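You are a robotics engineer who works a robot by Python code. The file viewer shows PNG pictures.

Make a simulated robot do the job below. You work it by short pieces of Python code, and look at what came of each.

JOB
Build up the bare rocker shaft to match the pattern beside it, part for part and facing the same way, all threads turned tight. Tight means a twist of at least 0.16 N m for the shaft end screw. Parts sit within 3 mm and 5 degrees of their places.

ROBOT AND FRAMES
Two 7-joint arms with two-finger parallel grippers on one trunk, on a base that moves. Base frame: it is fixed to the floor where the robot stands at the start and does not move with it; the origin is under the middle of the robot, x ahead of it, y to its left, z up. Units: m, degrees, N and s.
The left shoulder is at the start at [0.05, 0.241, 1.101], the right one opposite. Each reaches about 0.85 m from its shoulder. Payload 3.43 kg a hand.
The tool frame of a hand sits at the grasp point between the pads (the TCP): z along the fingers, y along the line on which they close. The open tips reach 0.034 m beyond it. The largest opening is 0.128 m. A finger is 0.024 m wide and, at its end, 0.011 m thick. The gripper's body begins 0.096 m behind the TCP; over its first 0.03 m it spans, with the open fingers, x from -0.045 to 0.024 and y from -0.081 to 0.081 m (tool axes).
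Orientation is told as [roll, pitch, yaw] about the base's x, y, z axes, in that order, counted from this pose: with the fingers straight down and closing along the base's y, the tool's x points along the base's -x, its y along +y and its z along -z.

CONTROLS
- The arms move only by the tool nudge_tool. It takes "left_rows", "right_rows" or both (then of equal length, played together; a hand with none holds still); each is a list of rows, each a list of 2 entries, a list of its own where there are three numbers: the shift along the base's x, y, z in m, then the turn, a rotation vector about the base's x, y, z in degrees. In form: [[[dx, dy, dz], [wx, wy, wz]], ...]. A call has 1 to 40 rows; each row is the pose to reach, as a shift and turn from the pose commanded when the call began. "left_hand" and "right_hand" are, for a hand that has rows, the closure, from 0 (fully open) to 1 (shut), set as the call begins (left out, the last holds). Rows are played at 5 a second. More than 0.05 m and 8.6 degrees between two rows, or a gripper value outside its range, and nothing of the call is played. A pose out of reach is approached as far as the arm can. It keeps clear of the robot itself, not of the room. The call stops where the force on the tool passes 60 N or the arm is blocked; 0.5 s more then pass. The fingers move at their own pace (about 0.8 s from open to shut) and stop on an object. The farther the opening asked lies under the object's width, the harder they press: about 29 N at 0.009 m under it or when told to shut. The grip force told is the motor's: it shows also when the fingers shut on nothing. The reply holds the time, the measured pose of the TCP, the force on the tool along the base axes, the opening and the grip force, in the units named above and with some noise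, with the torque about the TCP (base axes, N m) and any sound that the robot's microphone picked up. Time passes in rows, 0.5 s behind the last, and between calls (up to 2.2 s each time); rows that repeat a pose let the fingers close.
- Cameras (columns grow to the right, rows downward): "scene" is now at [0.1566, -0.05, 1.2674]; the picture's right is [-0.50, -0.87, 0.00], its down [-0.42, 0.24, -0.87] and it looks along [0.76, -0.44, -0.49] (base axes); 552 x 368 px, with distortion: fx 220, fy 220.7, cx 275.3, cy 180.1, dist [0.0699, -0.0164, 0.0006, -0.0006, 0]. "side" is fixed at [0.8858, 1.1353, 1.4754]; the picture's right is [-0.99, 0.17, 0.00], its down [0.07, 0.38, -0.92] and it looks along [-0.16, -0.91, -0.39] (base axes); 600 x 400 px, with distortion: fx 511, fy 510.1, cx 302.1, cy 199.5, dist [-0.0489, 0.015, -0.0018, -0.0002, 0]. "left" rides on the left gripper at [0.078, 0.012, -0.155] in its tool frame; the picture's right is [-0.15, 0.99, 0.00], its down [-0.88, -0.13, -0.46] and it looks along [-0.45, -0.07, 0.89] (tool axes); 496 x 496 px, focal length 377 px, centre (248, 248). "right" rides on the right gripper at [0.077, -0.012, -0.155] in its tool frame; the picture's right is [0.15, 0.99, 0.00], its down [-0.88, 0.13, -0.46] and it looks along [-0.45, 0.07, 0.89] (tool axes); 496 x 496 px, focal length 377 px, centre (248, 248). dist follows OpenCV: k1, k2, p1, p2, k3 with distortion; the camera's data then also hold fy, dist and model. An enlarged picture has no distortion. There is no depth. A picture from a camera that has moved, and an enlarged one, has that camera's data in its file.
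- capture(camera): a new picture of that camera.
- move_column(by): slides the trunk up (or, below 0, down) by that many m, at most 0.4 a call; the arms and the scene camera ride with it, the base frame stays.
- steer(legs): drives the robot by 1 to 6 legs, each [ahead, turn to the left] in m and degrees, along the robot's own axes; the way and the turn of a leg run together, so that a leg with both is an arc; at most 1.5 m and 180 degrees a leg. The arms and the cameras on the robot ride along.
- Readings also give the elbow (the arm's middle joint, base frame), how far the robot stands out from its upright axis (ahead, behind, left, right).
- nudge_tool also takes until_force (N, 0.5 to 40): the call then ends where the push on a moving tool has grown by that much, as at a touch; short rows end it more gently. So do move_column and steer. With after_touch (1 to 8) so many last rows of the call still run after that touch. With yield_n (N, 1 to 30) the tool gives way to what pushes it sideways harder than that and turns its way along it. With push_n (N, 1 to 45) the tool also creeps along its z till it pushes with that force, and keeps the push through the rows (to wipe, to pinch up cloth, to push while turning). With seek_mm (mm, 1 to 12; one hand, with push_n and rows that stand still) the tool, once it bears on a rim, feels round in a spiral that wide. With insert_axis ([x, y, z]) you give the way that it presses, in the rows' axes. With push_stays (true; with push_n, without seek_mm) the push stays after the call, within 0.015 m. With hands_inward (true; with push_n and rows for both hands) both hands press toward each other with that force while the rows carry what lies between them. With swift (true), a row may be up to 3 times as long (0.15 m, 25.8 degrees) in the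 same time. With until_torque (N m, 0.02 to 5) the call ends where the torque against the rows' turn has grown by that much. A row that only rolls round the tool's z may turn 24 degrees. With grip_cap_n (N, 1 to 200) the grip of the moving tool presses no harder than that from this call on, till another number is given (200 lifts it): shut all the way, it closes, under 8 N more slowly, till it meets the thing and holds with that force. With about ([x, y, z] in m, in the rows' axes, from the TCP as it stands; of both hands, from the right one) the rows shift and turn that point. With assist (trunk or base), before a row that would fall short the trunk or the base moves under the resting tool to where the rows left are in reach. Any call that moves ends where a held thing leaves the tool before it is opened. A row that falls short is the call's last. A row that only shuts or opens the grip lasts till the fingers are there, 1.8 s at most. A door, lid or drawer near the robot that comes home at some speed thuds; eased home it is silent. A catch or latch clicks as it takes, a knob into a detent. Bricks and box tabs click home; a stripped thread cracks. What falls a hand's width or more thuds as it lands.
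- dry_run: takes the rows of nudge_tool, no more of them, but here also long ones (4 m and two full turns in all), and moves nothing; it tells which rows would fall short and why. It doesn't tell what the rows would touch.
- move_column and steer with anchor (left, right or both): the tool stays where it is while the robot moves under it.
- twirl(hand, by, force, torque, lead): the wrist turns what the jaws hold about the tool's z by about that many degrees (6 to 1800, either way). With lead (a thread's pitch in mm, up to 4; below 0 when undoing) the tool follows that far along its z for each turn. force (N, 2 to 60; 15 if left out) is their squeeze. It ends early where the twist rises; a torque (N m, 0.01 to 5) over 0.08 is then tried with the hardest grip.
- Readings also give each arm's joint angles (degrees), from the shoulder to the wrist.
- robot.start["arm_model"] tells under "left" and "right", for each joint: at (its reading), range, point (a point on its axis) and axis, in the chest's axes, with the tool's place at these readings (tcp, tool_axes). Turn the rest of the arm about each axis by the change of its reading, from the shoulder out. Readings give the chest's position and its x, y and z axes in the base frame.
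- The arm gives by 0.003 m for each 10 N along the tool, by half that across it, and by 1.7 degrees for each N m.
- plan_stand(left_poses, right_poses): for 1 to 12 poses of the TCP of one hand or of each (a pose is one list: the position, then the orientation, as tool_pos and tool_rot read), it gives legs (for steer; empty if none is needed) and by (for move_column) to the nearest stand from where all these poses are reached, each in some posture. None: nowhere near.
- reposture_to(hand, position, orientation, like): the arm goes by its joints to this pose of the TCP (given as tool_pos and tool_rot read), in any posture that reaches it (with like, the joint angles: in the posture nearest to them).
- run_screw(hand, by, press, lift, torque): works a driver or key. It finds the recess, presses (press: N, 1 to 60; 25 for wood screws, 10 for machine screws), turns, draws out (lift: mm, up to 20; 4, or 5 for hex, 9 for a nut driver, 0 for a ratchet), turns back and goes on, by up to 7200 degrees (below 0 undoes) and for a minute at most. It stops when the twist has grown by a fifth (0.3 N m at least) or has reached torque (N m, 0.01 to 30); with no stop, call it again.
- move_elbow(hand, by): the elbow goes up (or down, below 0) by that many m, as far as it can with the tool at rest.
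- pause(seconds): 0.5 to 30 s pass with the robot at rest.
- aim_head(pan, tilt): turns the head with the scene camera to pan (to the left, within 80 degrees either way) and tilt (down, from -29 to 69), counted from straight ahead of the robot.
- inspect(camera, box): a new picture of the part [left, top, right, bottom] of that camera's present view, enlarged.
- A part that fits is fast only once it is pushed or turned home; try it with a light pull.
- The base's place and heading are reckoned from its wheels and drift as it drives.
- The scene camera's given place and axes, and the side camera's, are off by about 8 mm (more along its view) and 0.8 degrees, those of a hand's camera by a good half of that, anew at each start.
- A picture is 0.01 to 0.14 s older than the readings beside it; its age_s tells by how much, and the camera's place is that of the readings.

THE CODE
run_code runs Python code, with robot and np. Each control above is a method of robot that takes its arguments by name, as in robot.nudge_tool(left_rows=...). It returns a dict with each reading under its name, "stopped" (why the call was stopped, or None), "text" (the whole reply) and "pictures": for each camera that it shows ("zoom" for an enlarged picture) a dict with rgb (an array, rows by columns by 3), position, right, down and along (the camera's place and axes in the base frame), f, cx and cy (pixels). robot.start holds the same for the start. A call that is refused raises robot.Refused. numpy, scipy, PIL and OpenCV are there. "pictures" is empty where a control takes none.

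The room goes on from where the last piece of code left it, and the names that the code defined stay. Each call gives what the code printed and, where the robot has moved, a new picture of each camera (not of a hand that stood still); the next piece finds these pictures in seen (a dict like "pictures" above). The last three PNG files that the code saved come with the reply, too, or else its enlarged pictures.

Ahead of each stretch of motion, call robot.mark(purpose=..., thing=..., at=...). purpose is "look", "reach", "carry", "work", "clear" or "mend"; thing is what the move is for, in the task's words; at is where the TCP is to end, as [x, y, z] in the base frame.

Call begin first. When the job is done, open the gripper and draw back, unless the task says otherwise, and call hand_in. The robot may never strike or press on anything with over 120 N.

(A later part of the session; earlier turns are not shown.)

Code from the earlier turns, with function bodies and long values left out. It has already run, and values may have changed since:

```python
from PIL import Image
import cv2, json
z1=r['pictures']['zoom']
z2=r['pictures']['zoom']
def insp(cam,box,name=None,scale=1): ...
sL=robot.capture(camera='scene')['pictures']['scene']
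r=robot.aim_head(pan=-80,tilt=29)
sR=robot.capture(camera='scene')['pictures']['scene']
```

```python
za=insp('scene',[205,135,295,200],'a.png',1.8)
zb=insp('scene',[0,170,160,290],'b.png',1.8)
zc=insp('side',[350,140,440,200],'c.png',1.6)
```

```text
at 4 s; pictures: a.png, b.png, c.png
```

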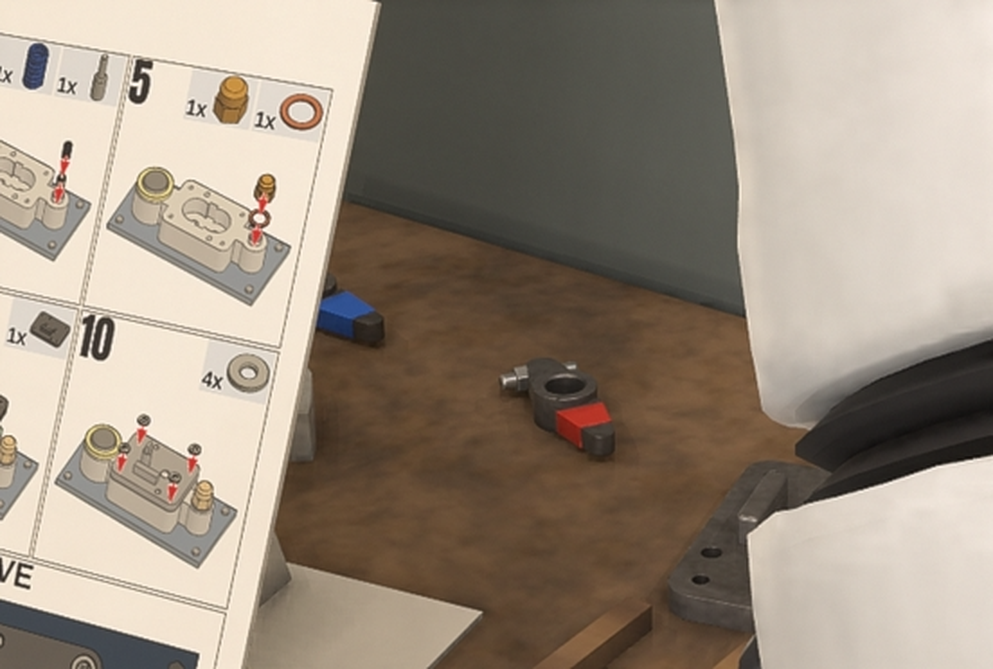

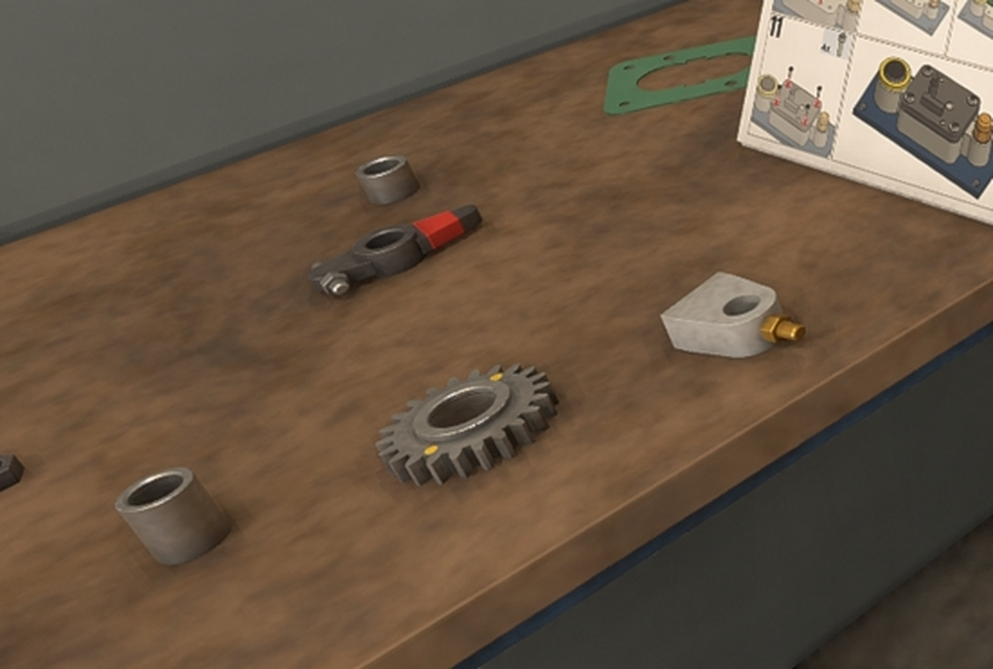

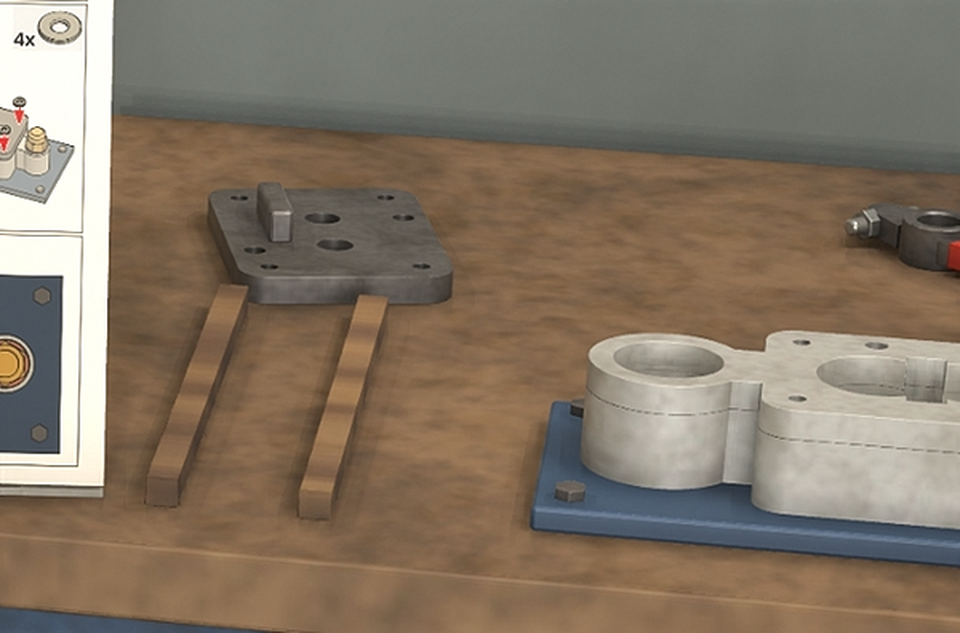

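```python
import numpy as np
from scipy.spatial.transform import Rotation as Rot
np.set_printoptions(precision=4,suppress=True,linewidth=160)
def ray(c,u,v):
    fx=c['f']; fy=c.get('fy',fx)
    if 'dist' in c and c['dist'] is not None:
        K=np.array([[fx,0,c['cx']],[0,fy,c['cy']],[0,0,1.]])
        p=cv2.undistortPointsIter(np.array([[[u,v]]],float),K,np.array(c['dist'],float),None,None,(3,100,1e-9))[0,0]
    else: p=np.array([(u-c['cx'])/fx,(v-c['cy'])/fy])
    d=np.array(c['right'])*p[0]+np.array(c['down'])*p[1]+np.array(c['along'])
    return np.array(c['position'],float),d/np.linalg.norm(d)
def onz(c,u,v,z):
    o,d=ray(c,u,v); return o+d*(z-o[2])/d[2]
def proj(c,P):
    P=np.atleast_2d(P)-np.array(c['position'])
    q=np.stack([P@np.array(c['right']),P@np.array(c['down']),P@np.array(c['along'])],1)
    x=q[:,0]/q[:,2]; y=q[:,1]/q[:,2]
    if 'dist' in c and c['dist'] is not None:
        k1,k2,p1,p2,k3=c['dist']; r2=x*x+y*y; s=1+k1*r2+k2*r2**2+k3*r2**3
        x,y=x*s+2*p1*x*y+p2*(r2+2*x*x), y*s+p1*(r2+2*y*y)+2*p2*x*y
    return np.stack([c['f']*x+c['cx'],c.get('fy',c['f'])*y+c['cy']],1).squeeze()
def tri(*obs):
    A=np.zeros((3,3));b=np.zeros(3);R=[]
    for c,u,v in obs:
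        o,d=ray(c,u,v); M=np.eye(3)-np.outer(d,d); A+=M;b+=M@o;R.append((o,M))
    P=np.linalg.solve(A,b)
    return P,[round(float(np.linalg.norm(M@(P-o))),4) for o,M in R]
S0=robot.start['pictures']['scene']; SD=robot.start['pictures']['side']
print('shaft top',tri((z1,326,61),(z2,397,20)))
print('pattern top',tri((z1,191,35),(z2,220,45)))
print('plate FL corner',tri((z1,313,314),(z2,427,295)))
print('spacer short L top',tri((z1,162,287),(z2,294,373)))
print('screw top',tri((z1,246,294),(z2,373,314)))
print('long spacer top',tri((z1,439,267),(z2,424,213)))
print('short spacer2 top',tri((z1,505,200),(z2,310,166)))
print('red rocker A',tri((z1,298,204),(z2,149,282)))
print('red rocker B',tri((z1,501,224),(z2,351,180)))
print('red C', tri((za,563/1.8,384/1.8),(zc,935/1.6,220/1.6)))
```

```text
shaft top (array([ 0.8096, -0.2492,  1.1336]), [0.0075, 0.0075])
pattern top (array([ 1.0158, -0.1207,  1.1468]), [0.0083, 0.0083])
plate FL corner (array([ 0.7932, -0.1805,  0.7759]), [0.008, 0.008])
spacer short L top (array([0.9622, 0.0084, 0.7898]), [0.0071, 0.0071])
screw top (array([ 0.8665, -0.1019,  0.7966]), [0.0069, 0.0069])
long spacer top (array([ 0.7768, -0.3883,  0.8024]), [0.0075, 0.0075])
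short spacer2 top (array([ 0.9457, -0.6397,  0.7923]), [0.0085, 0.0085])
red rocker A (array([ 1.1576, -0.2622,  0.7862]), [0.0078, 0.0078])
red rocker B (array([ 0.8794, -0.584 ,  0.7829]), [0.0067, 0.0067])
red C (array([ 0.1719, -0.4284,  1.0051]), [0.0801, 0.0801])
at 4 s; pictures: none, as the robot has not moved
```

```python
zt=0.768
print('red C from scene',onz(za,563/1.8,384/1.8,0.785), onz(S0,490,216,0.785))
print('red D from side',onz(zc,935/1.6,220/1.6,0.785))
print('blue tip',onz(za,368/1.8,322/1.8,0.78))
print('ped behind',onz(za,305/1.8,455/1.8,zt))
print('table corner inner',onz(S0,377,222,zt),onz(SD,320,194,zt))
print('front edge left',onz(S0,0,252,zt),onz(SD,175,398,zt))
print('room corner',onz(SD,234,143,zt))
print('back edge',onz(S0,0,168,zt),onz(S0,340,156,zt), onz(SD,0,322,zt))
print('right bench front edge',onz(S0,470,368,zt),onz(SD,490,208,zt))
print('right bench back edge',onz(SD,365,149,zt),onz(SD,490,156,zt),onz(sR,479,224,zt),onz(sR,498,325,zt))
print('sign bottom L',tri((S0,339,181),(SD,253,184)),'R',tri((S0,417,251),(SD,359,187)))
print('sign top L',tri((S0,381,121),(SD,255,110)),'R',tri((S0,503,162),(SD,362,111)))
print('sign foot',onz(S0,468,238,zt))
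print('ped behind shaft',onz(SD,225+405/15,130+198/11.9,0.79),'blue',onz(SD,225+405/15,130+312/11.9,0.785))
print('blue near',tri((S0,88,222),(SD,198,331)))
print('ped A',tri((S0,244,163),(SD,150,221)))
print('ped oil',tri((S0,333,206),(SD,295,194)))
```

```text
red C from scene [ 0.3417 -1.0146  0.785 ] [ 0.333  -0.9877  0.785 ]
red D from side [-0.0454 -0.8166  0.785 ]
blue tip [ 0.4564 -1.073   0.78  ]
ped behind [ 0.4485 -0.9574  0.768 ]
table corner inner [ 0.5041 -0.6552  0.768 ] [ 0.5231 -0.5731  0.768 ]
front edge left [0.9639 0.3823 0.768 ] [0.9957 0.3777 0.768 ]
room corner [ 0.8028 -1.2963  0.768 ]
back edge [1.7073 0.593  0.768 ] [ 0.9971 -0.9666  0.768 ] [1.4084 0.0737 0.768 ]
right bench front edge [ 0.1588 -0.4566  0.768 ] [-0.0326 -0.3445  0.768 ]
right bench back edge [ 0.1998 -1.0905  0.768 ] [-0.3317 -0.8913  0.768 ] [-0.4766 -0.808   0.768 ] [-0.3209 -0.4555  0.768 ]
sign bottom L (array([ 0.7603, -0.7263,  0.7745]), [0.0093, 0.0093]) R (array([ 0.3593, -0.6403,  0.7649]), [0.0066, 0.0066])
sign top L (array([ 0.7284, -0.872 ,  1.0298]), [0.0068, 0.0068]) R (array([ 0.3199, -0.7691,  1.0322]), [0.0061, 0.0061])
sign foot [ 0.3211 -0.832   0.768 ]
ped behind shaft [ 0.7261 -1.1463  0.79  ] blue [ 0.7368 -1.0172  0.785 ]
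blue near (array([0.9593, 0.1873, 0.7836]), [0.0088, 0.0088])
ped A (array([ 1.1191, -0.4191,  0.7883]), [0.0118, 0.0118])
ped oil (array([ 0.6215, -0.5607,  0.7864]), [0.007, 0.007])
at 4 s; pictures: none, as the robot has not moved
```

```python
import time
za=insp('side',[360,170,600,400],'a.png',1.8)
zb=insp('side',[360,0,600,170],'b.png',1.8)
RC=robot.start['pictures']['right']; LC=robot.start['pictures']['left']
for p in [(310,18),(425,38)]: print(onz(RC,*p,0.06))
for p in [(160,52),(270,35)]: print(onz(LC,*p,0.06))
print([a for a in dir(robot) if not a.startswith('_')])
```

```text
[ 0.1621 -0.0858  0.06  ]
[0.1621 0.2809 0.06  ]
[ 0.1738 -0.216   0.06  ]
[0.1778 0.1421 0.06  ]
['Refused', 'start']
at 4 s; pictures: a.png, b.png
```

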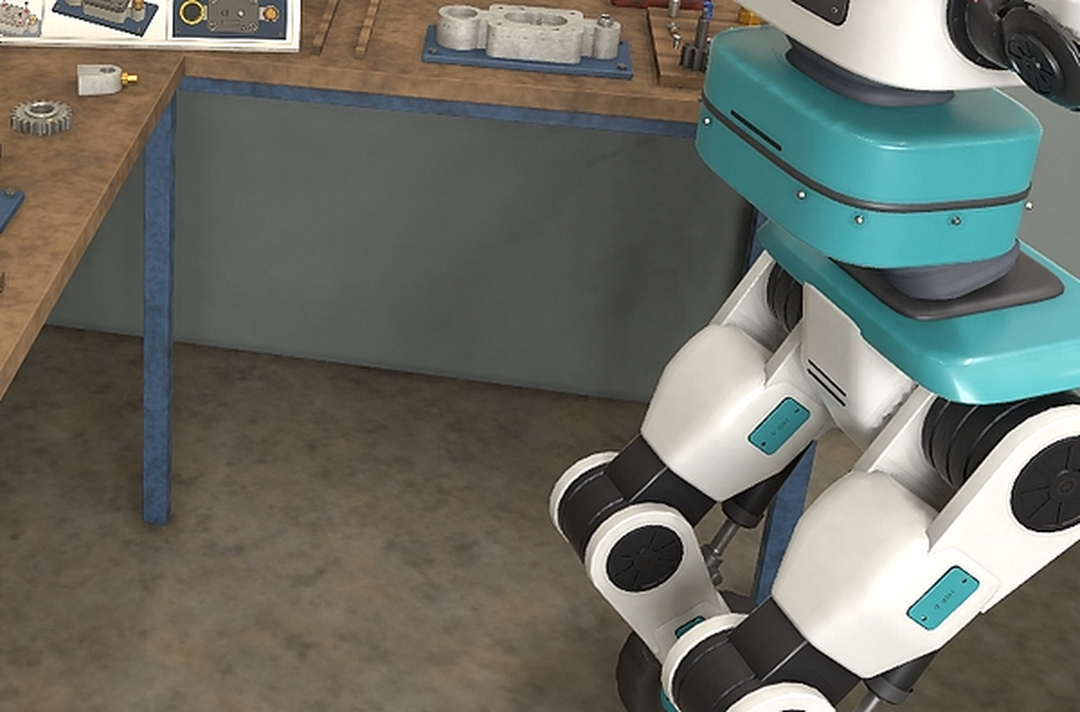

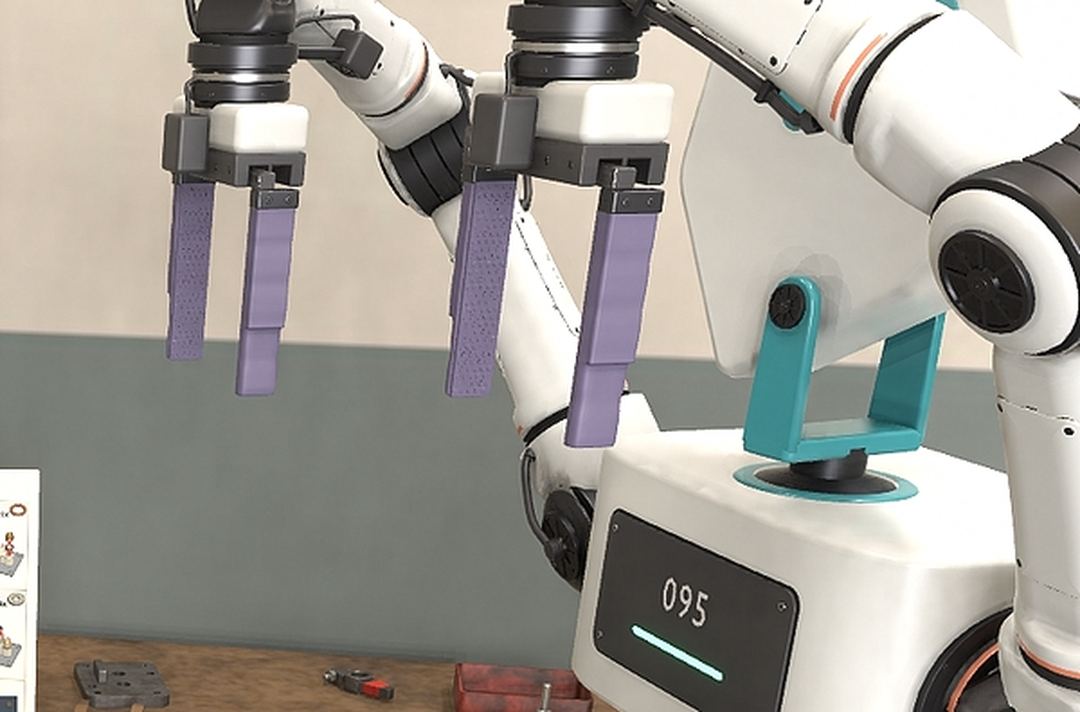

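```python
def ony(c,u,v,y):
    o,d=ray(c,u,v); return o+d*(y-o[1])/d[1]
for n,p,y in [('belly front',(757,132),0),('belly bottom',(745,205),0),('hip front',(825,300),0),('hip plate corner',(955,400),0.19),('hip plate R corner',(760,235),-0.19),('R knee',(645,558),-0.11),('R knee front',(550,500),-0.2),('L thigh front',(780,590),0.15),('L thigh top',(880,470),0.15),('L hip',(1060,485),0.24),('L knee',(662,680),0.11)]:
    print(n,ony(za,p[0]/1.8,p[1]/1.8,y))
print('chest front',ony(zb,678/1.8,605/1.8,0))
za=insp('side',[215,115,275,155],'a.png',1.5)
zb=insp('side',[210,220,280,262],'b.png',1.5)
```

```text
belly front [0.1208 0.     0.9124]
belly bottom [0.1202 0.     0.8399]
hip front [0.0201 0.     0.731 ]
hip plate corner [0.0267 0.19   0.7467]
hip plate R corner [-0.0317 -0.19    0.6956]
R knee [ 0.0929 -0.11    0.3498]
R knee front [ 0.1653 -0.2     0.3685]
L thigh front [0.1213 0.15   0.5299]
L thigh top [0.0478 0.15   0.6503]
L hip [-0.0453  0.24    0.6894]
L knee [0.1952 0.11   0.4005]
chest front [0.1383 0.     1.1072]
at 4 s; pictures: a.png, b.png
```

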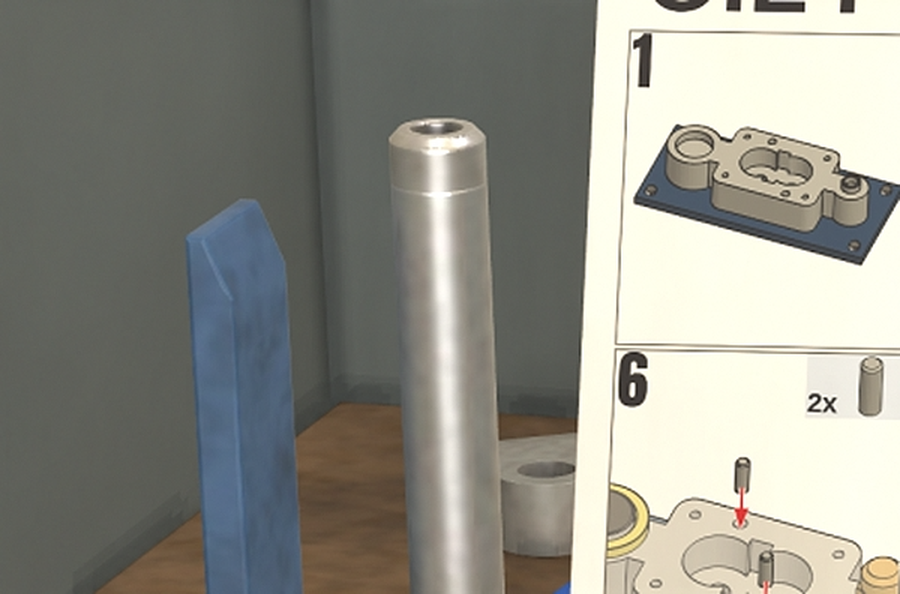

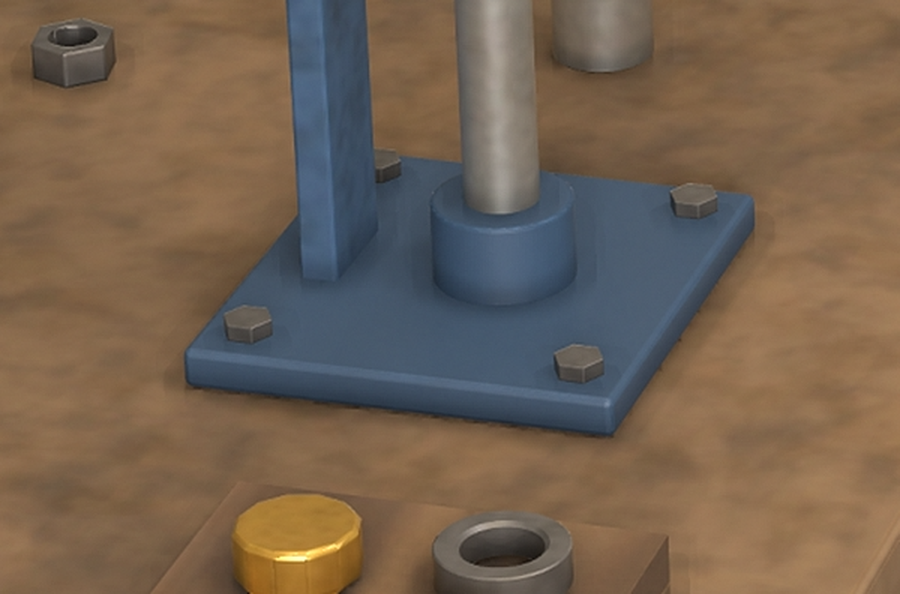

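```python
from scipy.optimize import least_squares
AM=robot.start['arm_model']
def rodr(a,t):
    K=np.array([[0,-a[2],a[1]],[a[2],0,-a[0]],[-a[1],a[0],0]]); return np.eye(3)+np.sin(t)*K+(1-np.cos(t))*K@K
class Arm:
    def __init__(s,h):
        m=AM[h]; s.h=h; s.q0=np.array(m['at']); s.lim=np.array(m['range']); s.P=np.array(m['point']); s.A=np.array(m['axis']); s.A/=np.linalg.norm(s.A,axis=1)[:,None]
        s.tcp=np.array(m['tcp']); s.R0=Rot.from_matrix(np.array(m['tool_axes']).T).as_matrix()
    def fk(s,q,full=False):
        R=np.eye(3); t=np.zeros(3); pts=[];ax=[]
        for i in range(7):
            pts.append(R@s.P[i]+t); ax.append(R@s.A[i])
            Ri=rodr(s.A[i],np.radians(q[i]-s.q0[i])); t=R@(s.P[i]-Ri@s.P[i])+t; R=R@Ri
        p=R@s.tcp+t; Rt=R@s.R0
        return (p,Rt,np.array(pts),np.array(ax)) if full else (p,Rt)
    def ik(s,p,R,q,iters=60,qref=None,kn=0.0):
        q=np.array(q,float)
        for it in range(iters):
            pp,RR,pts,ax=s.fk(q,True)
            e=np.r_[p-pp,0.2*Rot.from_matrix(R@RR.T).as_rotvec()]
            J=np.vstack([np.cross(ax,pp-pts).T,0.2*ax.T])
            if np.linalg.norm(e)<2e-5 and (kn==0 or it>15): break
            n=np.linalg.norm(e)
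            if n>0.08: e=e*0.08/n
            w=np.ones(7)
            for _ in range(3):
                Jw=J*w; Ji=Jw.T@np.linalg.inv(Jw@Jw.T+1e-5*np.eye(6))
                dq=np.degrees(Ji@e)*w
                if kn and qref is not None and it<iters-8: dq=dq+w*((np.eye(7)-Ji@Jw)@(kn*(qref-q)*w))
                bad=((q+dq<s.lim[:,0])&(dq<0)&(q<=s.lim[:,0]+1e-6))|((q+dq>s.lim[:,1])&(dq>0)&(q>=s.lim[:,1]-1e-6))
                if not bad.any(): break
                w[bad]=0
            m=np.abs(dq).max()
            if m>15: dq*=15/m
            q=np.clip(q+dq,s.lim[:,0],s.lim[:,1])
        pp,RR=s.fk(q)
        return q,np.linalg.norm(np.r_[p-pp,0.2*Rot.from_matrix(R@RR.T).as_rotvec()])
ARM={h:Arm(h) for h in('left','right')}
for h in ARM:
    p,R,pts,ax=ARM[h].fk(np.zeros(7),True); print(h,p,'\n',R,'\n',pts,'\n',ax)
RD=np.array([[-1,0,0],[0,1,0],[0,0,-1.]])
def rpy2R(r): return Rot.from_euler('xyz',r,degrees=True).as_matrix()@RD
def R2rpy(R): return Rot.from_matrix(R@RD.T).as_euler('xyz',degrees=True)
d=robot.dry_run(right_rows=[[[0.1,0,-0.2],[0,-30,0]]]); print(d)
print(robot.plan_stand(right_poses=[[0.726,-1.146,0.81,0,0,0]]))
```

```text
left [ 0.0499  0.241  -0.846 ] 
 [[-1.     -0.0001  0.0001]
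 [-0.0001  1.     -0.    ]
 [-0.0001 -0.     -1.    ]] 
 [[ 0.05    0.1767  0.    ]
 [ 0.05    0.2411  0.    ]
 [ 0.05    0.2411 -0.093 ]
 [ 0.0699  0.2411 -0.31  ]
 [ 0.0499  0.2411 -0.4061]
 [ 0.0499  0.2411 -0.61  ]
 [ 0.0499  0.241  -0.665 ]] 
 [[ 0.     -1.      0.    ]
 [ 1.      0.      0.    ]
 [-0.      0.      1.    ]
 [ 0.0001 -1.     -0.    ]
 [-0.      0.      1.    ]
 [ 0.0001 -1.      0.    ]
 [-0.0001  0.      1.    ]]
right [ 0.0499 -0.2414 -0.8459] 
 [[-1.     -0.      0.    ]
 [-0.      1.     -0.0002]
 [-0.     -0.0002 -1.    ]] 
 [[ 0.05   -0.1768  0.    ]
 [ 0.05   -0.2412  0.    ]
 [ 0.05   -0.2413 -0.093 ]
 [ 0.07   -0.2413 -0.3099]
 [ 0.05   -0.2413 -0.4059]
 [ 0.05   -0.2414 -0.6099]
 [ 0.05   -0.2414 -0.6649]] 
 [[ 0.     -1.      0.    ]
 [-1.      0.     -0.0001]
 [ 0.0001 -0.0001 -1.    ]
 [ 0.0001 -1.      0.0001]
 [-0.     -0.0001 -1.    ]
 [ 0.     -1.      0.0001]
 [ 0.     -0.0002 -1.    ]]
{'stopped': None, 'text': 'every row is in reach', 'every row is in reach': '', 'pictures': {}}
{'stopped': None, 'text': 'legs: None\nby: None', 'legs': None, 'by': None, 'pictures': {}}
at 4 s; pictures: scene, side
```

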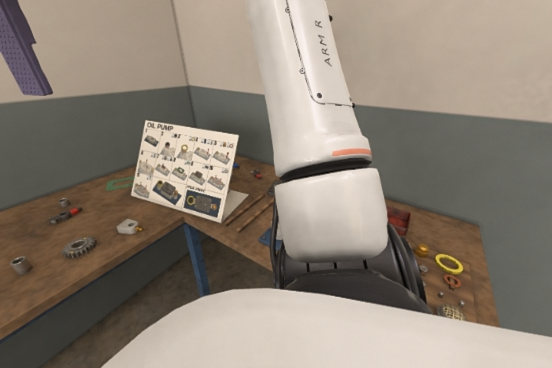

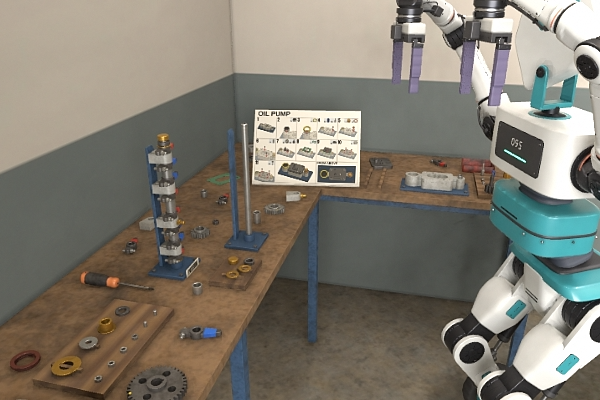

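```python
def Rz(a): return Rot.from_euler('z',a,degrees=True).as_matrix()
def toolR(psi,th,top=True):
    p,t=np.radians([psi,th]); z=np.array([np.sin(t)*np.cos(p),np.sin(t)*np.sin(p),-np.cos(t)]); x=np.array([np.cos(t)*np.cos(p),np.cos(t)*np.sin(p),np.sin(t)])
    if not top: x=-x
    return np.stack([x,np.cross(z,x),z],1)
def aik(h,p,R,sw):
    """analytic IK in chest frame. sw: swivel, 0 = elbow down, + = elbow outward. returns list of q"""
    A=ARM[h]; sg=1 if h=='left' else -1
    S=np.array([0.05,0.2412*sg,0]); W=p-0.236*R[:,2]; D=W-S; L=np.linalg.norm(D)
    a=np.hypot(0.31,0.02); b=np.hypot(0.30,0.02)
    c=(L*L-a*a-b*b)/(2*a*b)
    if c>1: return []
    q4=np.degrees(np.arccos(max(c,-1)))-np.degrees(np.arctan2(.02,.31)+np.arctan2(.02,.30))*(-1)
    # wrist position with shoulder at zero
    def w0(q4): return np.array([0.02,0,-0.31])+rodr(np.array([0,-1.,0]),np.radians(q4))@np.array([-0.02,0,-0.30])
    if abs(np.linalg.norm(w0(q4))-L)>1e-4: q4=np.degrees(np.arccos(max(c,-1)))-np.degrees(np.arctan2(.02,.31)+np.arctan2(.02,.30))
    if not(2<=q4<=144): return []
    w=w0(q4); u0=w/np.linalg.norm(w); n0=np.array([0,1.,0]); e0=np.cross(n0,u0); 
    if e0[0]>0 and q4<90: e0=-e0
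    el=np.array([0.02,0,-0.31]); e0=el-u0*(el@u0); e0/=np.linalg.norm(e0)
    u=D/L; dn=np.array([0,0,-1.]); dn=dn-u*(dn@u); dn/=np.linalg.norm(dn); out=np.cross(u,dn)*sg
    e=np.cos(np.radians(sw))*dn+np.sin(np.radians(sw))*out
    Rs=np.stack([u,e,np.cross(u,e)],1)@np.stack([u0,e0,np.cross(u0,e0)],1).T
    res=[]
    a1,a2,a3=Rot.from_matrix(Rs).as_euler('YXZ',degrees=True)
    for (b1,b2,b3) in [(a1,a2,a3),(a1+180,180-a2,a3+180)]:
        q1,q2,q3=-b1,b2*sg,b3*sg
        Rw=(Rs@rodr(np.array([0,-1.,0]),np.radians(q4))).T@R@RD.T
        c1,c2,c3=Rot.from_matrix(Rw).as_euler('ZYZ',degrees=True)
        for (d1,d2,d3) in [(c1,c2,c3),(c1+180,-c2,c3+180)]:
            q=np.array([q1,q2,q3,q4,d1*sg,-d2,d3*sg]); q=(q+180)%360-180
            if (q>=A.lim[:,0]).all() and (q<=A.lim[:,1]).all(): res.append(q)
    return res
import warnings; warnings.filterwarnings('ignore')
for h in ARM:
    p,R=ARM[h].fk(ARM[h].q0)
    for sw in (100,130,160):
        for q in aik(h,p,R,sw): print(h,sw,q.round(0),np.linalg.norm(ARM[h].fk(q)[0]-p).round(4))
def margin(h,q): A=ARM[h]; return min((q-A.lim[:,0]).min(),(A.lim[:,1]-q).min())
def tcp_for(c,R):  # part centre c at lowest finger corner
    return np.array(c)-0.026*R[:,2]+0.006*R[:,0]
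def show(h,stand,c,psi,th,top=True,sws=(0,20,40,60,80,100)):
    X,Y,hd,Z=stand; R=toolR(psi,th,top); p=tcp_for(c,R)
    Rb=Rz(hd); pc=Rb.T@(p-np.array([X,Y,Z])); Rc=Rb.T@R
    for sw in sws:
        for q in aik(h,pc,Rc,sw):
            if q[5]>0 or not top: print('  ',h,c,psi,'sw',sw,q.round(0).astype(int),'m',round(margin(h,q)))
st=(0.38,-0.0,0,1.2)
for z in (1.15,0.8):
    show('left',st,(0.839,0.119,z),0,45,sws=(20,50,80)); show('right',st,(0.839,0.119,z),0,45,sws=(20,50,80)); show('right',st,(0.839,0.119,z),90,45,sws=(20,50,80))
```

```text
left 130 [ 154.   14.  -99.   72.  150. -114.   67.] 0.0002
left 130 [ 154.   14.  -99.   72.  -30.  114. -113.] 0.0001
right 130 [ 168.   29. -138.   78.  149. -109.   31.] 0.0002
right 130 [ 168.   29. -138.   78.  -31.  109. -149.] 0.0001
   left (0.839, 0.119, 1.15) 0 sw 80 [  95   34  -63  130 -115  111   84] m 4
   right (0.839, 0.119, 1.15) 90 sw 20 [  67   -8  -24   88 -114  108  -21] m 7
   right (0.839, 0.119, 1.15) 90 sw 50 [ 78   8 -47  88 -92  87 -16] m 28
   right (0.839, 0.119, 1.15) 90 sw 80 [ 96  19 -73  88 -70  67 -20] m 42
   right (0.839, 0.119, 0.8) 0 sw 20 [ 24 -12 -67  85 156  88  67] m 8
   right (0.839, 0.119, 0.8) 0 sw 80 [  64  -10 -106   85 -159   89  107] m 5
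   right (0.839, 0.119, 0.8) 90 sw 20 [  30    1  -37   80 -126   76  -54] m 24
   right (0.839, 0.119, 0.8) 90 sw 50 [  44   13  -62   80 -106   58  -44] m 36
   right (0.839, 0.119, 0.8) 90 sw 80 [ 63  18 -91  80 -85  39 -42] m 41
at 4 s; pictures: none, as the robot has not moved
```

```python
def zc_(cam,base,box,sc):
    z=robot.inspect(camera=cam,box=box)['pictures']['zoom']
    c={k:base[k] for k in('position','right','down','along')}; c.update(f=z['f']*sc,cx=(z['cx']+.5)*sc-.5,cy=(z['cy']+.5)*sc-.5,name=cam); return c
Sa1=zc_('scene',S0,[135,88,215,148],1.8);Sa2=zc_('scene',S0,[140,145,225,205],1.8);Sa3=zc_('scene',S0,[135,190,215,240],1.8)
Sb1=zc_('scene',S0,[0,150,150,260],1.8);Sb2=zc_('scene',S0,[180,145,360,235],1.8);Sb3=zc_('scene',S0,[400,190,552,368],1.8)
Sl3=zc_('scene',sL,[370,170,552,310],1.8);Sl1=zc_('scene',sL,[210,85,360,185],1.8); Sr1=zc_('scene',sR,[205,135,295,200],1.8);Sr2=zc_('scene',sR,[0,170,160,290],1.8)
Da=zc_('side',SD,[125,125,215,205],1.6);Db=zc_('side',SD,[125,200,225,290],1.6);Dc=zc_('side',SD,[185,240,275,300],1.6)
Dd=zc_('side',SD,[0,270,240,400],1.8);De=zc_('side',SD,[340,140,520,220],1.8);Df=zc_('side',SD,[110,150,330,280],1.8);Dg=zc_('side',SD,[350,140,440,200],1.6)
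Dh=zc_('side',SD,[210,220,280,262],1.5);Di=zc_('side',SD,[215,115,275,155],1.5);Dj=zc_('side',SD,[360,0,600,170],1.8);Dk=zc_('side',SD,[225,130,285,180],1.5)
RC['name']='right';LC['name']='left';S0['name']='scene';SD['name']='side';sR['name']='scene';sL['name']='scene';z1['name']='scene';z2['name']='side'
OBS={'trayFL':[(Sa3,182,465),(Dc,638,478),(Sl3,218,268)],'trayFR':[(Sa3,745,427),(Dc,817,206),(Sl3,447,396)],
'patscrew':[(Sa1,371,71),(Da,424,81)],'pFR':[(Sa2,628,531),(Db,621,408),(Sl3,505,244)],'pFL':[(Sa2,378,547),(Db,523,516)],
'bFL':[(Sb1,215,366),(Dd,470,668),(Sl1,733,552)],'bFR':[(Sb1,753,333),(Dd,790,283),(Sl3,149,117)],'bBR':[(Sb1,858,201),(Dd,527,241),(Sl3,249,60)],
'sFL':[(Sb2,222,457),(Dh,579,357),(Sl3,637,445),(RC,233,324),(LC,162,351)],'sFR':[(Sb2,358,449),(Dh,694,194),(Sl3,846,556),(RC,198,309),(LC,124,345)],'sBL':[(Sb2,234,387),(Dh,248,318),(Sl3,682,381)],
'corner':[(Sb3,321,124),(Df,1037,226)],'st1':[(Sb3,494,247),(Dg,164,477)],'st2':[(Sb3,549,311),(Dg,317,490)],'obolt':[(Sb3,698,436),(Dg,570,487)],
'lspacer':[(Sb2,502,361),(Df,722,341),(RC,139,315),(LC,74,362),(Sr2,155,488)],'gear':[(Sb2,656,396),(Df,808,309),(RC,100,278),(Sr2,462,405)],
'shaft':[(z1,326,61),(Di,437,127)],'spacer2':[(Sb2,656,204),(Df,464,237),(Sr2,383,164)],'redB':[(Sb2,647,257),(Df,561,267),(Sr2,386,239)],
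'pedoil':[(Sb2,851,421),(Df,917,246),(Sr2,743,305)],'redA':[(Sb2,169,211),(Df,106,494),(Sl3,661,153)],'pedA':[(Sb2,349,186),(Df,204,372)],
'spacer1':[(Sa3,192,188),(Dc,135,472),(Sl3,261,176)],'blue1':[(Sb1,543,435),(Dd,887,374)],'w1':[(Sa3,346,314),(Dc,507,358),(Sl3,304,253)],'w2':[(Sa3,474,352),(Dc,634,292),(Sl3,349,297)],
'screw':[(Sa3,660,233),(Dc,514,197),(Sl3,444,296)],'collar':[(Sa3,651,337),(Dc,681,210),(Sl3,423,336)]}
st=robot.start
FIX={}
for h,pp in (('right',[(184,359),(255,395)]),('left',[(467,395),(590,445)])):
    R=rpy2R(st[h+'_tool_rot']); p=np.array(st[h+'_tool_pos'])
    for s,px in zip((-1,1),pp): FIX[h+str(s)]=(p+R@np.array([0,s*0.0695,0.034]),[(Dj,)+px])
def corr(c,e):
    M=np.stack([c['right'],c['down'],c['along']],1); U,_,Vt=np.linalg.svd(M); M=U@Vt
    M2=M@Rot.from_rotvec(e[3:6]).as_matrix(); d=dict(c); d.update(position=np.array(c['position'])+M@e[:3],right=M2[:,0],down=M2[:,1],along=M2[:,2]); return d
names=list(OBS); cams=['scene','side','left','right']
sig={'scene':np.r_[.005,.005,.008,[np.radians(.5)]*3],'side':np.r_[.005,.005,.008,[np.radians(.5)]*3],'left':np.r_[.003,.003,.004,[np.radians(.3)]*3],'right':np.r_[.003,.003,.004,[np.radians(.3)]*3]}
def res(x):
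    E={c:x[6*i:6*i+6] for i,c in enumerate(cams)}; P=x[24:].reshape(-1,3); r=[]
    for n,p in zip(names,P):
        for c,u,v in OBS[n]: r+=list((proj(corr(c,E[c['name']]),p)-(u,v))/(1.5 if c['name'] in('scene','side') else 1.0))
    for p,ob in FIX.values():
        for c,u,v in ob: r+=list((proj(corr(c,E[c['name']]),p)-(u,v))/3)
    for c in cams: r+=list(E[c]/sig[c])
    g=dict(zip(names,P))
    for a,b in [('sFL','sFR'),('sFL','sBL'),('sFL','pFR'),('sFL','pFL'),('sFL','obolt'),('bFL','bFR'),('bFR','bBR'),('redA','redB'),('redA','blue1'),('spacer1','spacer2'),('pedA','pedoil')]: r.append((g[a][2]-g[b][2])/0.001)
    return np.array(r)
x0=np.r_[np.zeros(24),np.concatenate([tri(*OBS[n])[0] for n in names])]
sol=least_squares(res,x0,loss='soft_l1'); print(np.sqrt(np.mean(sol.fun**2)))
CE={c:sol.x[6*i:6*i+6] for i,c in enumerate(cams)}; G=dict(zip(names,sol.x[24:].reshape(-1,3)))
for c in cams: print(c,CE[c][:3],np.degrees(CE[c][3:]))
def cc(c): return corr(c,CE[c['name']])
zt=G['corner'][2]
e1=onz(cc(Sb1),0,603,zt); e2=onz(cc(Sb2),993,507,zt); print(e1,e2,G['corner'],np.degrees(np.arctan2(*(e1-G['corner'])[1::-1])))
e3=onz(cc(De),900,495,zt); print(e3,np.degrees(np.arctan2(*(G['corner']-e3)[1::-1])))
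for n in names: print(n,G[n])
Image.new('RGB',(8,8)).save('a.png')
```

```text
0.5582480204129721
scene [0.0055 0.0019 0.0129] [-0.3576  0.4202 -0.2465]
side [-0.0025 -0.0037  0.0041] [ 0.0927 -0.3108 -0.0745]
left [0.0014 0.0012 0.0004] [-0.2088  0.34   -0.0439]
right [-0.      0.0007 -0.0028] [-0.1818 -0.0052  0.1389]
[0.9758 0.391  0.7569] [ 0.5354 -0.623   0.7569] [ 0.5111 -0.6719  0.7569] 66.38532126525865
[-0.0651 -0.4285  0.7569] -22.90124652081114
trayFL [0.8473 0.0043 0.7743]
trayFR [ 0.7916 -0.1234  0.7741]
patscrew [ 1.0258 -0.1381  1.1399]
pFR [ 0.9778 -0.1644  0.7729]
pFL [ 1.0122 -0.0845  0.7728]
bFL [1.1363 0.3431 0.7741]
bFR [1.0205 0.0773 0.7742]
bBR [1.1668 0.0145 0.7744]
sFL [ 0.804  -0.2133  0.7726]
sFR [ 0.7698 -0.2925  0.7727]
sBL [ 0.8784 -0.2457  0.7723]
corner [ 0.5111 -0.6719  0.7569]
st1 [ 0.3444 -0.6449  0.7714]
st2 [ 0.2935 -0.6213  0.772 ]
obolt [ 0.202  -0.607   0.7725]
lspacer [ 0.7828 -0.4067  0.7955]
gear [ 0.7151 -0.4898  0.7783]
shaft [ 0.8172 -0.2655  1.1285]
spacer2 [ 0.9574 -0.6641  0.7811]
redB [ 0.8861 -0.6014  0.7771]
pedoil [ 0.6223 -0.5794  0.7841]
redA [ 1.1672 -0.2805  0.7769]
pedA [ 1.1248 -0.4378  0.7838]
spacer1 [ 0.9679 -0.009   0.7808]
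blue1 [0.966  0.1728 0.7769]
w1 [ 0.8768 -0.0403  0.7851]
w2 [ 0.8434 -0.0675  0.785 ]
screw [ 0.8717 -0.1205  0.7862]
collar [ 0.8284 -0.1091  0.7841]
at 4 s; pictures: a.png
```

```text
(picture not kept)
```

```python
AL=-23.4; RW=Rz(AL)   # room->base
def W(p): return RW.T@np.array(p)
zt=0.760
for n in names: print(n,W(G[n]))
print('edge1',W(onz(cc(Sb1),0,603,zt)),W(onz(cc(Sb2),993,507,zt)),'edge2',W(onz(cc(De),900,495,zt)),W(onz(cc(Sb3),740,668,zt)))
print('back1',W(onz(cc(Sb2),600,165,zt)),W(onz(cc(Dd),0,372,zt)),'room corner',W(onz(cc(Dk),243,145,zt)),'back2',W(onz(cc(De),730,222,zt)),W(onz(cc(Sr1),745,318,zt)))
print('redC',W(onz(cc(Sr1),563,384,.777)),W(onz(cc(Sb3),752,97,.777)),'tip',W(onz(cc(Sr1),600,432,.775)))
print('redD',W(onz(cc(De),587,241,.777)),'tip',W(onz(cc(De),629,262,.775)))
print('blue tip',W(onz(cc(Sr1),368,318,.775)),'blue root',W(onz(cc(Sr1),322,298,.775)))
print('ped B corner',W(onz(cc(Sr1),312,458,zt)))
print('ped C',W(onz(cc(Dk),407,198,.784)),'blue3',W(onz(cc(Dk),410,313,.777)))
for n,a,b in [('BL',(339,181),(253,184)),('BR',(417,251),(359,187)),('TL',(381,121),(255,110)),('TR',(503,162),(362,111))]:
    p,e=tri((cc(S0),)+a,(cc(SD),)+b); print('sign',n,W(p),e)
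print('foot',W(onz(cc(Sb3),663,184,zt)),W(onz(cc(Sb3),478,235,zt)),W(onz(cc(Sr1),290,565,zt)))
print('post top',W(tri((cc(z1),338,69),(cc(z2),368,33))[0]))
print('leg',W(onz(cc(S0),350,333,0)),W(onz(cc(SD),313,341,0)),W(onz(cc(S0),173,357,0)))
```

```text
trayFL [0.7758 0.3405 0.7743]
trayFR [0.7755 0.2011 0.7741]
patscrew [0.9963 0.2806 1.1399]
pFR [0.9627 0.2375 0.7729]
pFL [0.9625 0.3245 0.7728]
bFL [0.9066 0.7661 0.7741]
bFR [0.9059 0.4762 0.7742]
bBR [1.0651 0.4767 0.7744]
sFL [0.8226 0.1236 0.7726]
sFR [0.8227 0.0373 0.7727]
sBL [0.9038 0.1233 0.7723]
corner [ 0.7359 -0.4137  0.7569]
st1 [ 0.5721 -0.4551  0.7714]
st2 [ 0.5161 -0.4536  0.772 ]
obolt [ 0.4265 -0.4768  0.7725]
lspacer [ 0.8799 -0.0623  0.7955]
gear [ 0.8508 -0.1655  0.7783]
shaft [0.8554 0.0809 1.1285]
spacer2 [ 1.1424 -0.2292  0.7811]
redB [ 1.0521 -0.2     0.7771]
pedoil [ 0.8012 -0.2846  0.7841]
redA [1.1826 0.2062 0.7769]
pedA [1.2062 0.0449 0.7838]
spacer1 [0.8919 0.3761 0.7808]
blue1 [0.8179 0.5422 0.7769]
w1 [0.8207 0.3113 0.7851]
w2 [0.8008 0.273  0.785 ]
screw [0.8479 0.2356 0.7862]
collar [0.8036 0.2289 0.7841]
edge1 [0.7368 0.7418 0.76  ] [ 0.7353 -0.3568  0.76  ] edge2 [ 0.1115 -0.4113  0.76  ] [ 0.3251 -0.4061  0.76  ]
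back1 [ 1.2791 -0.2014  0.76  ] [1.276  0.6299 0.76  ] room corner [ 1.2749 -0.9347  0.76  ] back2 [ 0.1887 -0.9442  0.76  ] [ 0.6911 -0.9343  0.76  ]
redC [ 0.7024 -0.7996  0.777 ] [ 0.7041 -0.8006  0.777 ] tip [ 0.663 -0.775  0.775]
redD [ 0.2969 -0.8167  0.777 ] tip [ 0.2673 -0.7804  0.775 ]
blue tip [ 0.8262 -0.8052  0.775 ] blue root [ 0.8603 -0.8096  0.775 ]
ped B corner [ 0.772  -0.7054  0.76  ]
ped C [ 1.1545 -0.8015  0.784 ] blue3 [ 1.1117 -0.6807  0.777 ]
sign BL [ 1.0041 -0.3844  0.7646] [0.0013, 0.0013]
sign BR [ 0.5959 -0.4617  0.7587] [0.0006, 0.0006]
sign TL [ 1.0361 -0.5333  1.0226] [0.0006, 0.0006]
sign TR [ 0.6153 -0.6029  1.0262] [0.0001, 0.0001]
foot [ 0.6286 -0.6493  0.76  ] [ 0.5948 -0.4627  0.76  ] [ 0.7172 -0.6331  0.76  ]
post top [0.9003 0.0715 1.1066]
leg [ 0.7596 -0.4589  0.    ] [ 0.7703 -0.4465  0.    ] [0.7631 0.4148 0.    ]
at 4 s; pictures: none, as the robot has not moved
```

```python
def sd_box(P,c,hs,R=None):
    Q=P-np.array(c)
    if R is not None: Q=Q@R
    d=np.abs(Q)-np.array(hs); return np.linalg.norm(np.maximum(d,0),axis=1)+np.minimum(d.max(1),0)
SHAFT=np.array([0.8554,0.0809]); PAT=np.array([0.9963,0.2806])
sBL,sBR,sTL,sTR=map(np.array,([1.004,-0.384,0.76],[0.596,-0.462,0.76],[1.036,-0.533,1.025],[0.615,-0.603,1.025]))
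def signbox():
    u=(sBL+sTL-sBR-sTR); wl=np.linalg.norm(u)/2; u/=np.linalg.norm(u); v=(sTL+sTR-sBL-sBR); v-=u*(u@v); hl=np.linalg.norm(v)/2; v/=np.linalg.norm(v)
    return (sBL+sBR+sTL+sTR)/4,(wl/2+.003,hl/2+.003,0.004),np.stack([u,v,np.cross(u,v)],1)
def env(P):
    d={}
    d['bench']=np.minimum(sd_box(P,(1.0,0.4,0.73),(0.27,1.35,0.03)),sd_box(P,(0.3,-0.675,0.73),(0.45,0.265,0.03)))
    d['wall']=np.minimum(1.277-P[:,0],P[:,1]+0.938)
    d['sign']=sd_box(P,*signbox())
    d['shaft']=np.minimum(sd_box(P,(*SHAFT,0.945),(0.009,0.009,0.185)),sd_box(P,(SHAFT[0]+0.04,SHAFT[1],0.935),(0.004,0.015,0.175)))
    d['pattern']=np.minimum(sd_box(P,(PAT[0],PAT[1]-0.008,0.95),(0.018,0.055,0.19)),sd_box(P,(PAT[0]+0.01,PAT[1],0.95),(0.04,0.018,0.19)))
    d['pump']=sd_box(P,(0.31,-0.53,0.785),(0.13,0.06,0.03))
    return d
GP=np.array([[x,y,z,0.012] for x in(-0.033,0.014) for y in(-0.069,-0.035,0,0.035,0.069) for z in(-0.108,-0.15)]+[[0,0,z,0.046] for z in(-0.17,-0.2)])
def handpts(h,p,R):
    sg=1 if h=='left' else -1
    L=np.vstack([GP,[[0.082,0.012*sg,-0.165,0.024],[0.05,0,-0.175,0.015],[0,0,-0.236,0.055]]])
    return p+L[:,:3]@R.T,L[:,3]
def armpts(h,q,stand):
    X,Y,hd,Z=stand; Rb=Rz(hd); o=np.array([X,Y,Z])
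    p,R,pts,ax=ARM[h].fk(q,True); S,E,Wr=pts[1],pts[3],pts[5]
    t=np.linspace(0,1,8)[:,None]
    P=np.vstack([S+(E-S)*t,E+(Wr-E)*t]); r=np.r_[[0.06,.055,.05,.05,.05,.05,.055,.065],[0.065,.055,.05,.05,.05,.05,.05,.055]]
    hp,hr=handpts(h,p,R)
    Pc=np.vstack([P,hp]); r=np.r_[r,hr]
    return Pc@Rb.T+o,r,Pc
def clear(h,q,stand):
    P,r,Pc=armpts(h,q,stand); d={k:(v-r).min() for k,v in env(P).items()}
    s=np.minimum(sd_box(Pc[4:],(0.01,0,-0.03),(0.13,0.175,0.1)),np.minimum(sd_box(Pc[4:],(0.0,0,-0.3),(0.12,0.15,0.2)),np.linalg.norm(Pc[4:]-np.array([0.05,0,0.22]),axis=1)-0.14))-r[4:]
    d['self']=s.min(); return d
def tochest(stand,p,R):
    X,Y,hd,Z=stand; Rb=Rz(hd); return Rb.T@(p-np.array([X,Y,Z])),Rb.T@R
def best(h,stand,c,psi,th,top=True,branch=1,sws=range(0,160,15),raw=False):
    R=toolR(psi,th,top); p=np.array(c) if raw else tcp_for(c,R); pc,Rc=tochest(stand,p,R); out=[]
    for sw in sws:
        for q in aik(h,pc,Rc,sw):
            if branch and q[5]*branch<0: continue
            cl=clear(h,q,stand); k=min(cl,key=cl.get)
            out.append((min(margin(h,q),abs(q[5]),q[3]-5,cl[k]*1000),sw,q,k,cl[k]))
    return sorted(out,key=lambda a:-a[0])
def bs(*a,**k):
    o=best(*a,**k); return o[0][0] if o else -99
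t0=time.time()
for h,psi in(('right',90),('right',0),('left',0)):
  for th in(45,58):
    print(h,psi,th)
    for X in(0.2,0.3,0.4,0.5):
        print('  X',X,[int(min(bs(h,(X,Y,0,1.22),(*SHAFT,z),psi,th) for z in(1.16,0.97,0.8))) for Y in(-0.15,-0.05,0.05,0.15,0.25,0.35)])
print(time.time()-t0)
```

```text
right 90 45
  X 0.2 [-99, -99, -99, -99, -99, -99]
  X 0.3 [-99, 23, 39, 39, 32, 24]
  X 0.4 [20, 38, 39, 39, 39, 28]
  X 0.5 [26, 29, 20, 17, 21, 32]
right 90 58
  X 0.2 [-99, -99, -99, -99, -99, -99]
  X 0.3 [-99, 24, 39, 40, 29, -99]
  X 0.4 [24, 39, 42, 42, 45, 30]
  X 0.5 [30, 26, 19, 19, 26, 37]
right 0 45
  X 0.2 [-99, -99, 18, 18, 11, 9]
  X 0.3 [-99, 7, 16, 10, 0, -99]
  X 0.4 [-99, 8, 13, 7, -99, -99]
  X 0.5 [-99, -20, -38, -99, -99, -99]
right 0 58
  X 0.2 [-99, -99, 7, 10, -99, -99]
  X 0.3 [-99, 2, 13, 12, 2, -99]
  X 0.4 [-99, -17, 16, 8, -99, -99]
  X 0.5 [-99, -58, -58, -99, -99, -99]
left 0 45
  X 0.2 [8, 14, 18, 12, -99, -99]
  X 0.3 [-99, 4, 14, 16, -2, -99]
  X 0.4 [-99, 3, 10, 14, 0, -99]
  X 0.5 [-99, -99, -38, -26, -99, -99]
left 0 58
  X 0.2 [-99, 4, 7, 7, -99, -99]
  X 0.3 [-99, 6, 16, 8, -32, -99]
  X 0.4 [-99, 1, 13, 13, -34, -99]
  X 0.5 [-99, -99, -58, -58, -99, -99]
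3.3900561332702637
at 4 s; pictures: none, as the robot has not moved
```

```python
def det(h,st,c,psi,th,n=2,**k):
    for o in best(h,st,c,psi,th,**k)[:n]: print('   ',h,np.round(c,2),psi,th,k,'sc',round(o[0]),'sw',o[1],o[2].round(0).astype(int),o[3],round(o[4],3))
for st in [(0.3,0.1,0,1.22),(0.3,0.25,-20,1.22)]:
    print(st)
    for z in(1.16,0.97,0.8):
        det('right',st,(*SHAFT,z),0,45)
    for z in(1.16,0.97,0.8):
        det('right',st,(*SHAFT,z),0,45,branch=-1)
    for z in(1.16,0.97,0.8):
        det('right',st,(*SHAFT,z),0,45,branch=-1,top=False)
    for z in(1.16,0.97,0.8):
        det('right',st,(*SHAFT,z),90,45)
```

```text
(0.3, 0.1, 0, 1.22)
    right [0.86 0.08 1.16] 0 45 {} sc 39 sw 120 [ 126   16 -106  102 -103   74   90] self 0.07
    right [0.86 0.08 1.16] 0 45 {} sc 29 sw 105 [ 114   18  -93  102 -111   86   86] self 0.078
    right [0.86 0.08 0.97] 0 45 {} sc 29 sw 105 [  96   15 -108  106 -135   78  102] shaft 0.05
    right [0.86 0.08 0.97] 0 45 {} sc 27 sw 120 [ 108   11 -120  106 -129   69  111] shaft 0.05
    right [0.86 0.08 0.8 ] 0 45 {} sc 16 sw 120 [  87    3 -131   91 -148   63  123] shaft 0.04
    right [0.86 0.08 0.8 ] 0 45 {} sc 10 sw 105 [  78    9 -120   91 -154   68  112] shaft 0.04
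    right [0.86 0.08 1.16] 0 45 {'branch': -1} sc 39 sw 120 [ 126   16 -106  102   77  -74  -90] self 0.07
    right [0.86 0.08 1.16] 0 45 {'branch': -1} sc 29 sw 105 [114  18 -93 102  69 -86 -94] self 0.078
    right [0.86 0.08 0.97] 0 45 {'branch': -1} sc 37 sw 105 [  96   15 -108  106   45  -78  -78] shaft 0.05
    right [0.86 0.08 0.97] 0 45 {'branch': -1} sc 29 sw 90 [ 84  18 -95 106  38 -86 -87] shaft 0.05
    right [0.86 0.08 0.8 ] 0 45 {'branch': -1} sc 38 sw 75 [ 58  15 -94  91  12 -75 -89] shaft 0.04
    right [0.86 0.08 0.8 ] 0 45 {'branch': -1} sc 38 sw 60 [  47   15  -80   91    4  -77 -101] shaft 0.04
    right [0.86 0.08 1.16] 0 45 {'branch': -1, 'top': False} sc 39 sw 120 [ 126   16 -106  105   76  -75   92] self 0.07
    right [0.86 0.08 1.16] 0 45 {'branch': -1, 'top': False} sc 29 sw 135 [ 137   12 -118  105   84  -63   94] self 0.062
    right [0.86 0.08 0.97] 0 45 {'branch': -1, 'top': False} sc 36 sw 105 [  96   15 -109  108   44  -78  104] shaft 0.055
    right [0.86 0.08 0.97] 0 45 {'branch': -1, 'top': False} sc 29 sw 90 [ 84  18 -96 108  37 -86  94] shaft 0.055
    right [0.86 0.08 0.8 ] 0 45 {'branch': -1, 'top': False} sc 38 sw 75 [ 57  15 -95  92  11 -75  92] shaft 0.055
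    right [0.86 0.08 0.8 ] 0 45 {'branch': -1, 'top': False} sc 38 sw 60 [ 46  15 -81  92   3 -77  81] shaft 0.055
    right [0.86 0.08 1.16] 90 45 {} sc 43 sw 90 [104  30 -89  70 -47  72 -51] self 0.108
    right [0.86 0.08 1.16] 90 45 {} sc 41 sw 105 [ 113   29 -106   70  -33   66  -58] self 0.103
    right [0.86 0.08 0.97] 90 45 {} sc 50 sw 90 [ 84  32 -91  74 -56  57 -61] shaft 0.05
    right [0.86 0.08 0.97] 90 45 {} sc 50 sw 75 [ 73  31 -73  74 -70  65 -56] shaft 0.05
    right [0.86 0.08 0.8 ] 90 45 {} sc 40 sw 90 [ 66  23 -92  56 -54  50 -81] shaft 0.04
    right [0.86 0.08 0.8 ] 90 45 {} sc 40 sw 75 [ 59  23 -76  56 -70  57 -76] shaft 0.04
(0.3, 0.25, -20, 1.22)
    right [0.86 0.08 1.16] 0 45 {} sc 41 sw 105 [ 114   18  -95   96 -107   68   65] self 0.08
    right [0.86 0.08 1.16] 0 45 {} sc 39 sw 120 [ 125   16 -108   96  -99   57   68] self 0.071
    right [0.86 0.08 0.97] 0 45 {} sc 30 sw 105 [  96   17 -108  100 -134   59   83] shaft 0.05
    right [0.86 0.08 0.97] 0 45 {} sc 27 sw 120 [ 107   12 -120  100 -130   50   92] shaft 0.05
    right [0.86 0.08 0.8 ] 0 45 {} sc 10 sw 120 [  86    5 -130   85 -154   45  107] shaft 0.04
    right [0.86 0.08 0.8 ] 0 45 {} sc 8 sw 105 [  78   11 -118   85 -156   49   95] shaft 0.04
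    right [0.86 0.08 1.16] 0 45 {'branch': -1} sc 41 sw 105 [ 114   18  -95   96   73  -68 -115] self 0.08
    right [0.86 0.08 1.16] 0 45 {'branch': -1} sc 39 sw 120 [ 125   16 -108   96   81  -57 -112] self 0.071
    right [0.86 0.08 0.97] 0 45 {'branch': -1} sc 42 sw 90 [  84   19  -94  100   41  -67 -107] shaft 0.05
    right [0.86 0.08 0.97] 0 45 {'branch': -1} sc 41 sw 75 [  72   19  -81  100   35  -74 -117] shaft 0.05
    right [0.86 0.08 0.8 ] 0 45 {'branch': -1} sc 39 sw 75 [  58   16  -91   85   17  -56 -110] shaft 0.04
    right [0.86 0.08 0.8 ] 0 45 {'branch': -1} sc 37 sw 60 [  48   14  -77   85   12  -59 -121] shaft 0.04
    right [0.86 0.08 1.16] 0 45 {'branch': -1, 'top': False} sc 42 sw 105 [113  19 -95  99  71 -68  67] self 0.082
    right [0.86 0.08 1.16] 0 45 {'branch': -1, 'top': False} sc 38 sw 120 [ 125   17 -109   99   79  -57   71] self 0.073
    right [0.86 0.08 0.97] 0 45 {'branch': -1, 'top': False} sc 42 sw 90 [ 83  20 -95 102  39 -67  75] shaft 0.055
    right [0.86 0.08 0.97] 0 45 {'branch': -1, 'top': False} sc 41 sw 75 [ 71  19 -81 102  33 -74  64] shaft 0.055
    right [0.86 0.08 0.8 ] 0 45 {'branch': -1, 'top': False} sc 39 sw 75 [ 57  16 -91  86  15 -56  72] shaft 0.055
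    right [0.86 0.08 0.8 ] 0 45 {'branch': -1, 'top': False} sc 38 sw 60 [ 47  15 -78  86  11 -59  60] shaft 0.055
    right [0.86 0.08 0.97] 90 45 {} sc 21 sw 45 [ 75  -1 -47  26 -90  93 -88] shaft 0.05
    right [0.86 0.08 0.97] 90 45 {} sc 21 sw 60 [ 78   1 -61  26 -75  90 -89] shaft 0.05
at 4 s; pictures: none, as the robot has not moved
```

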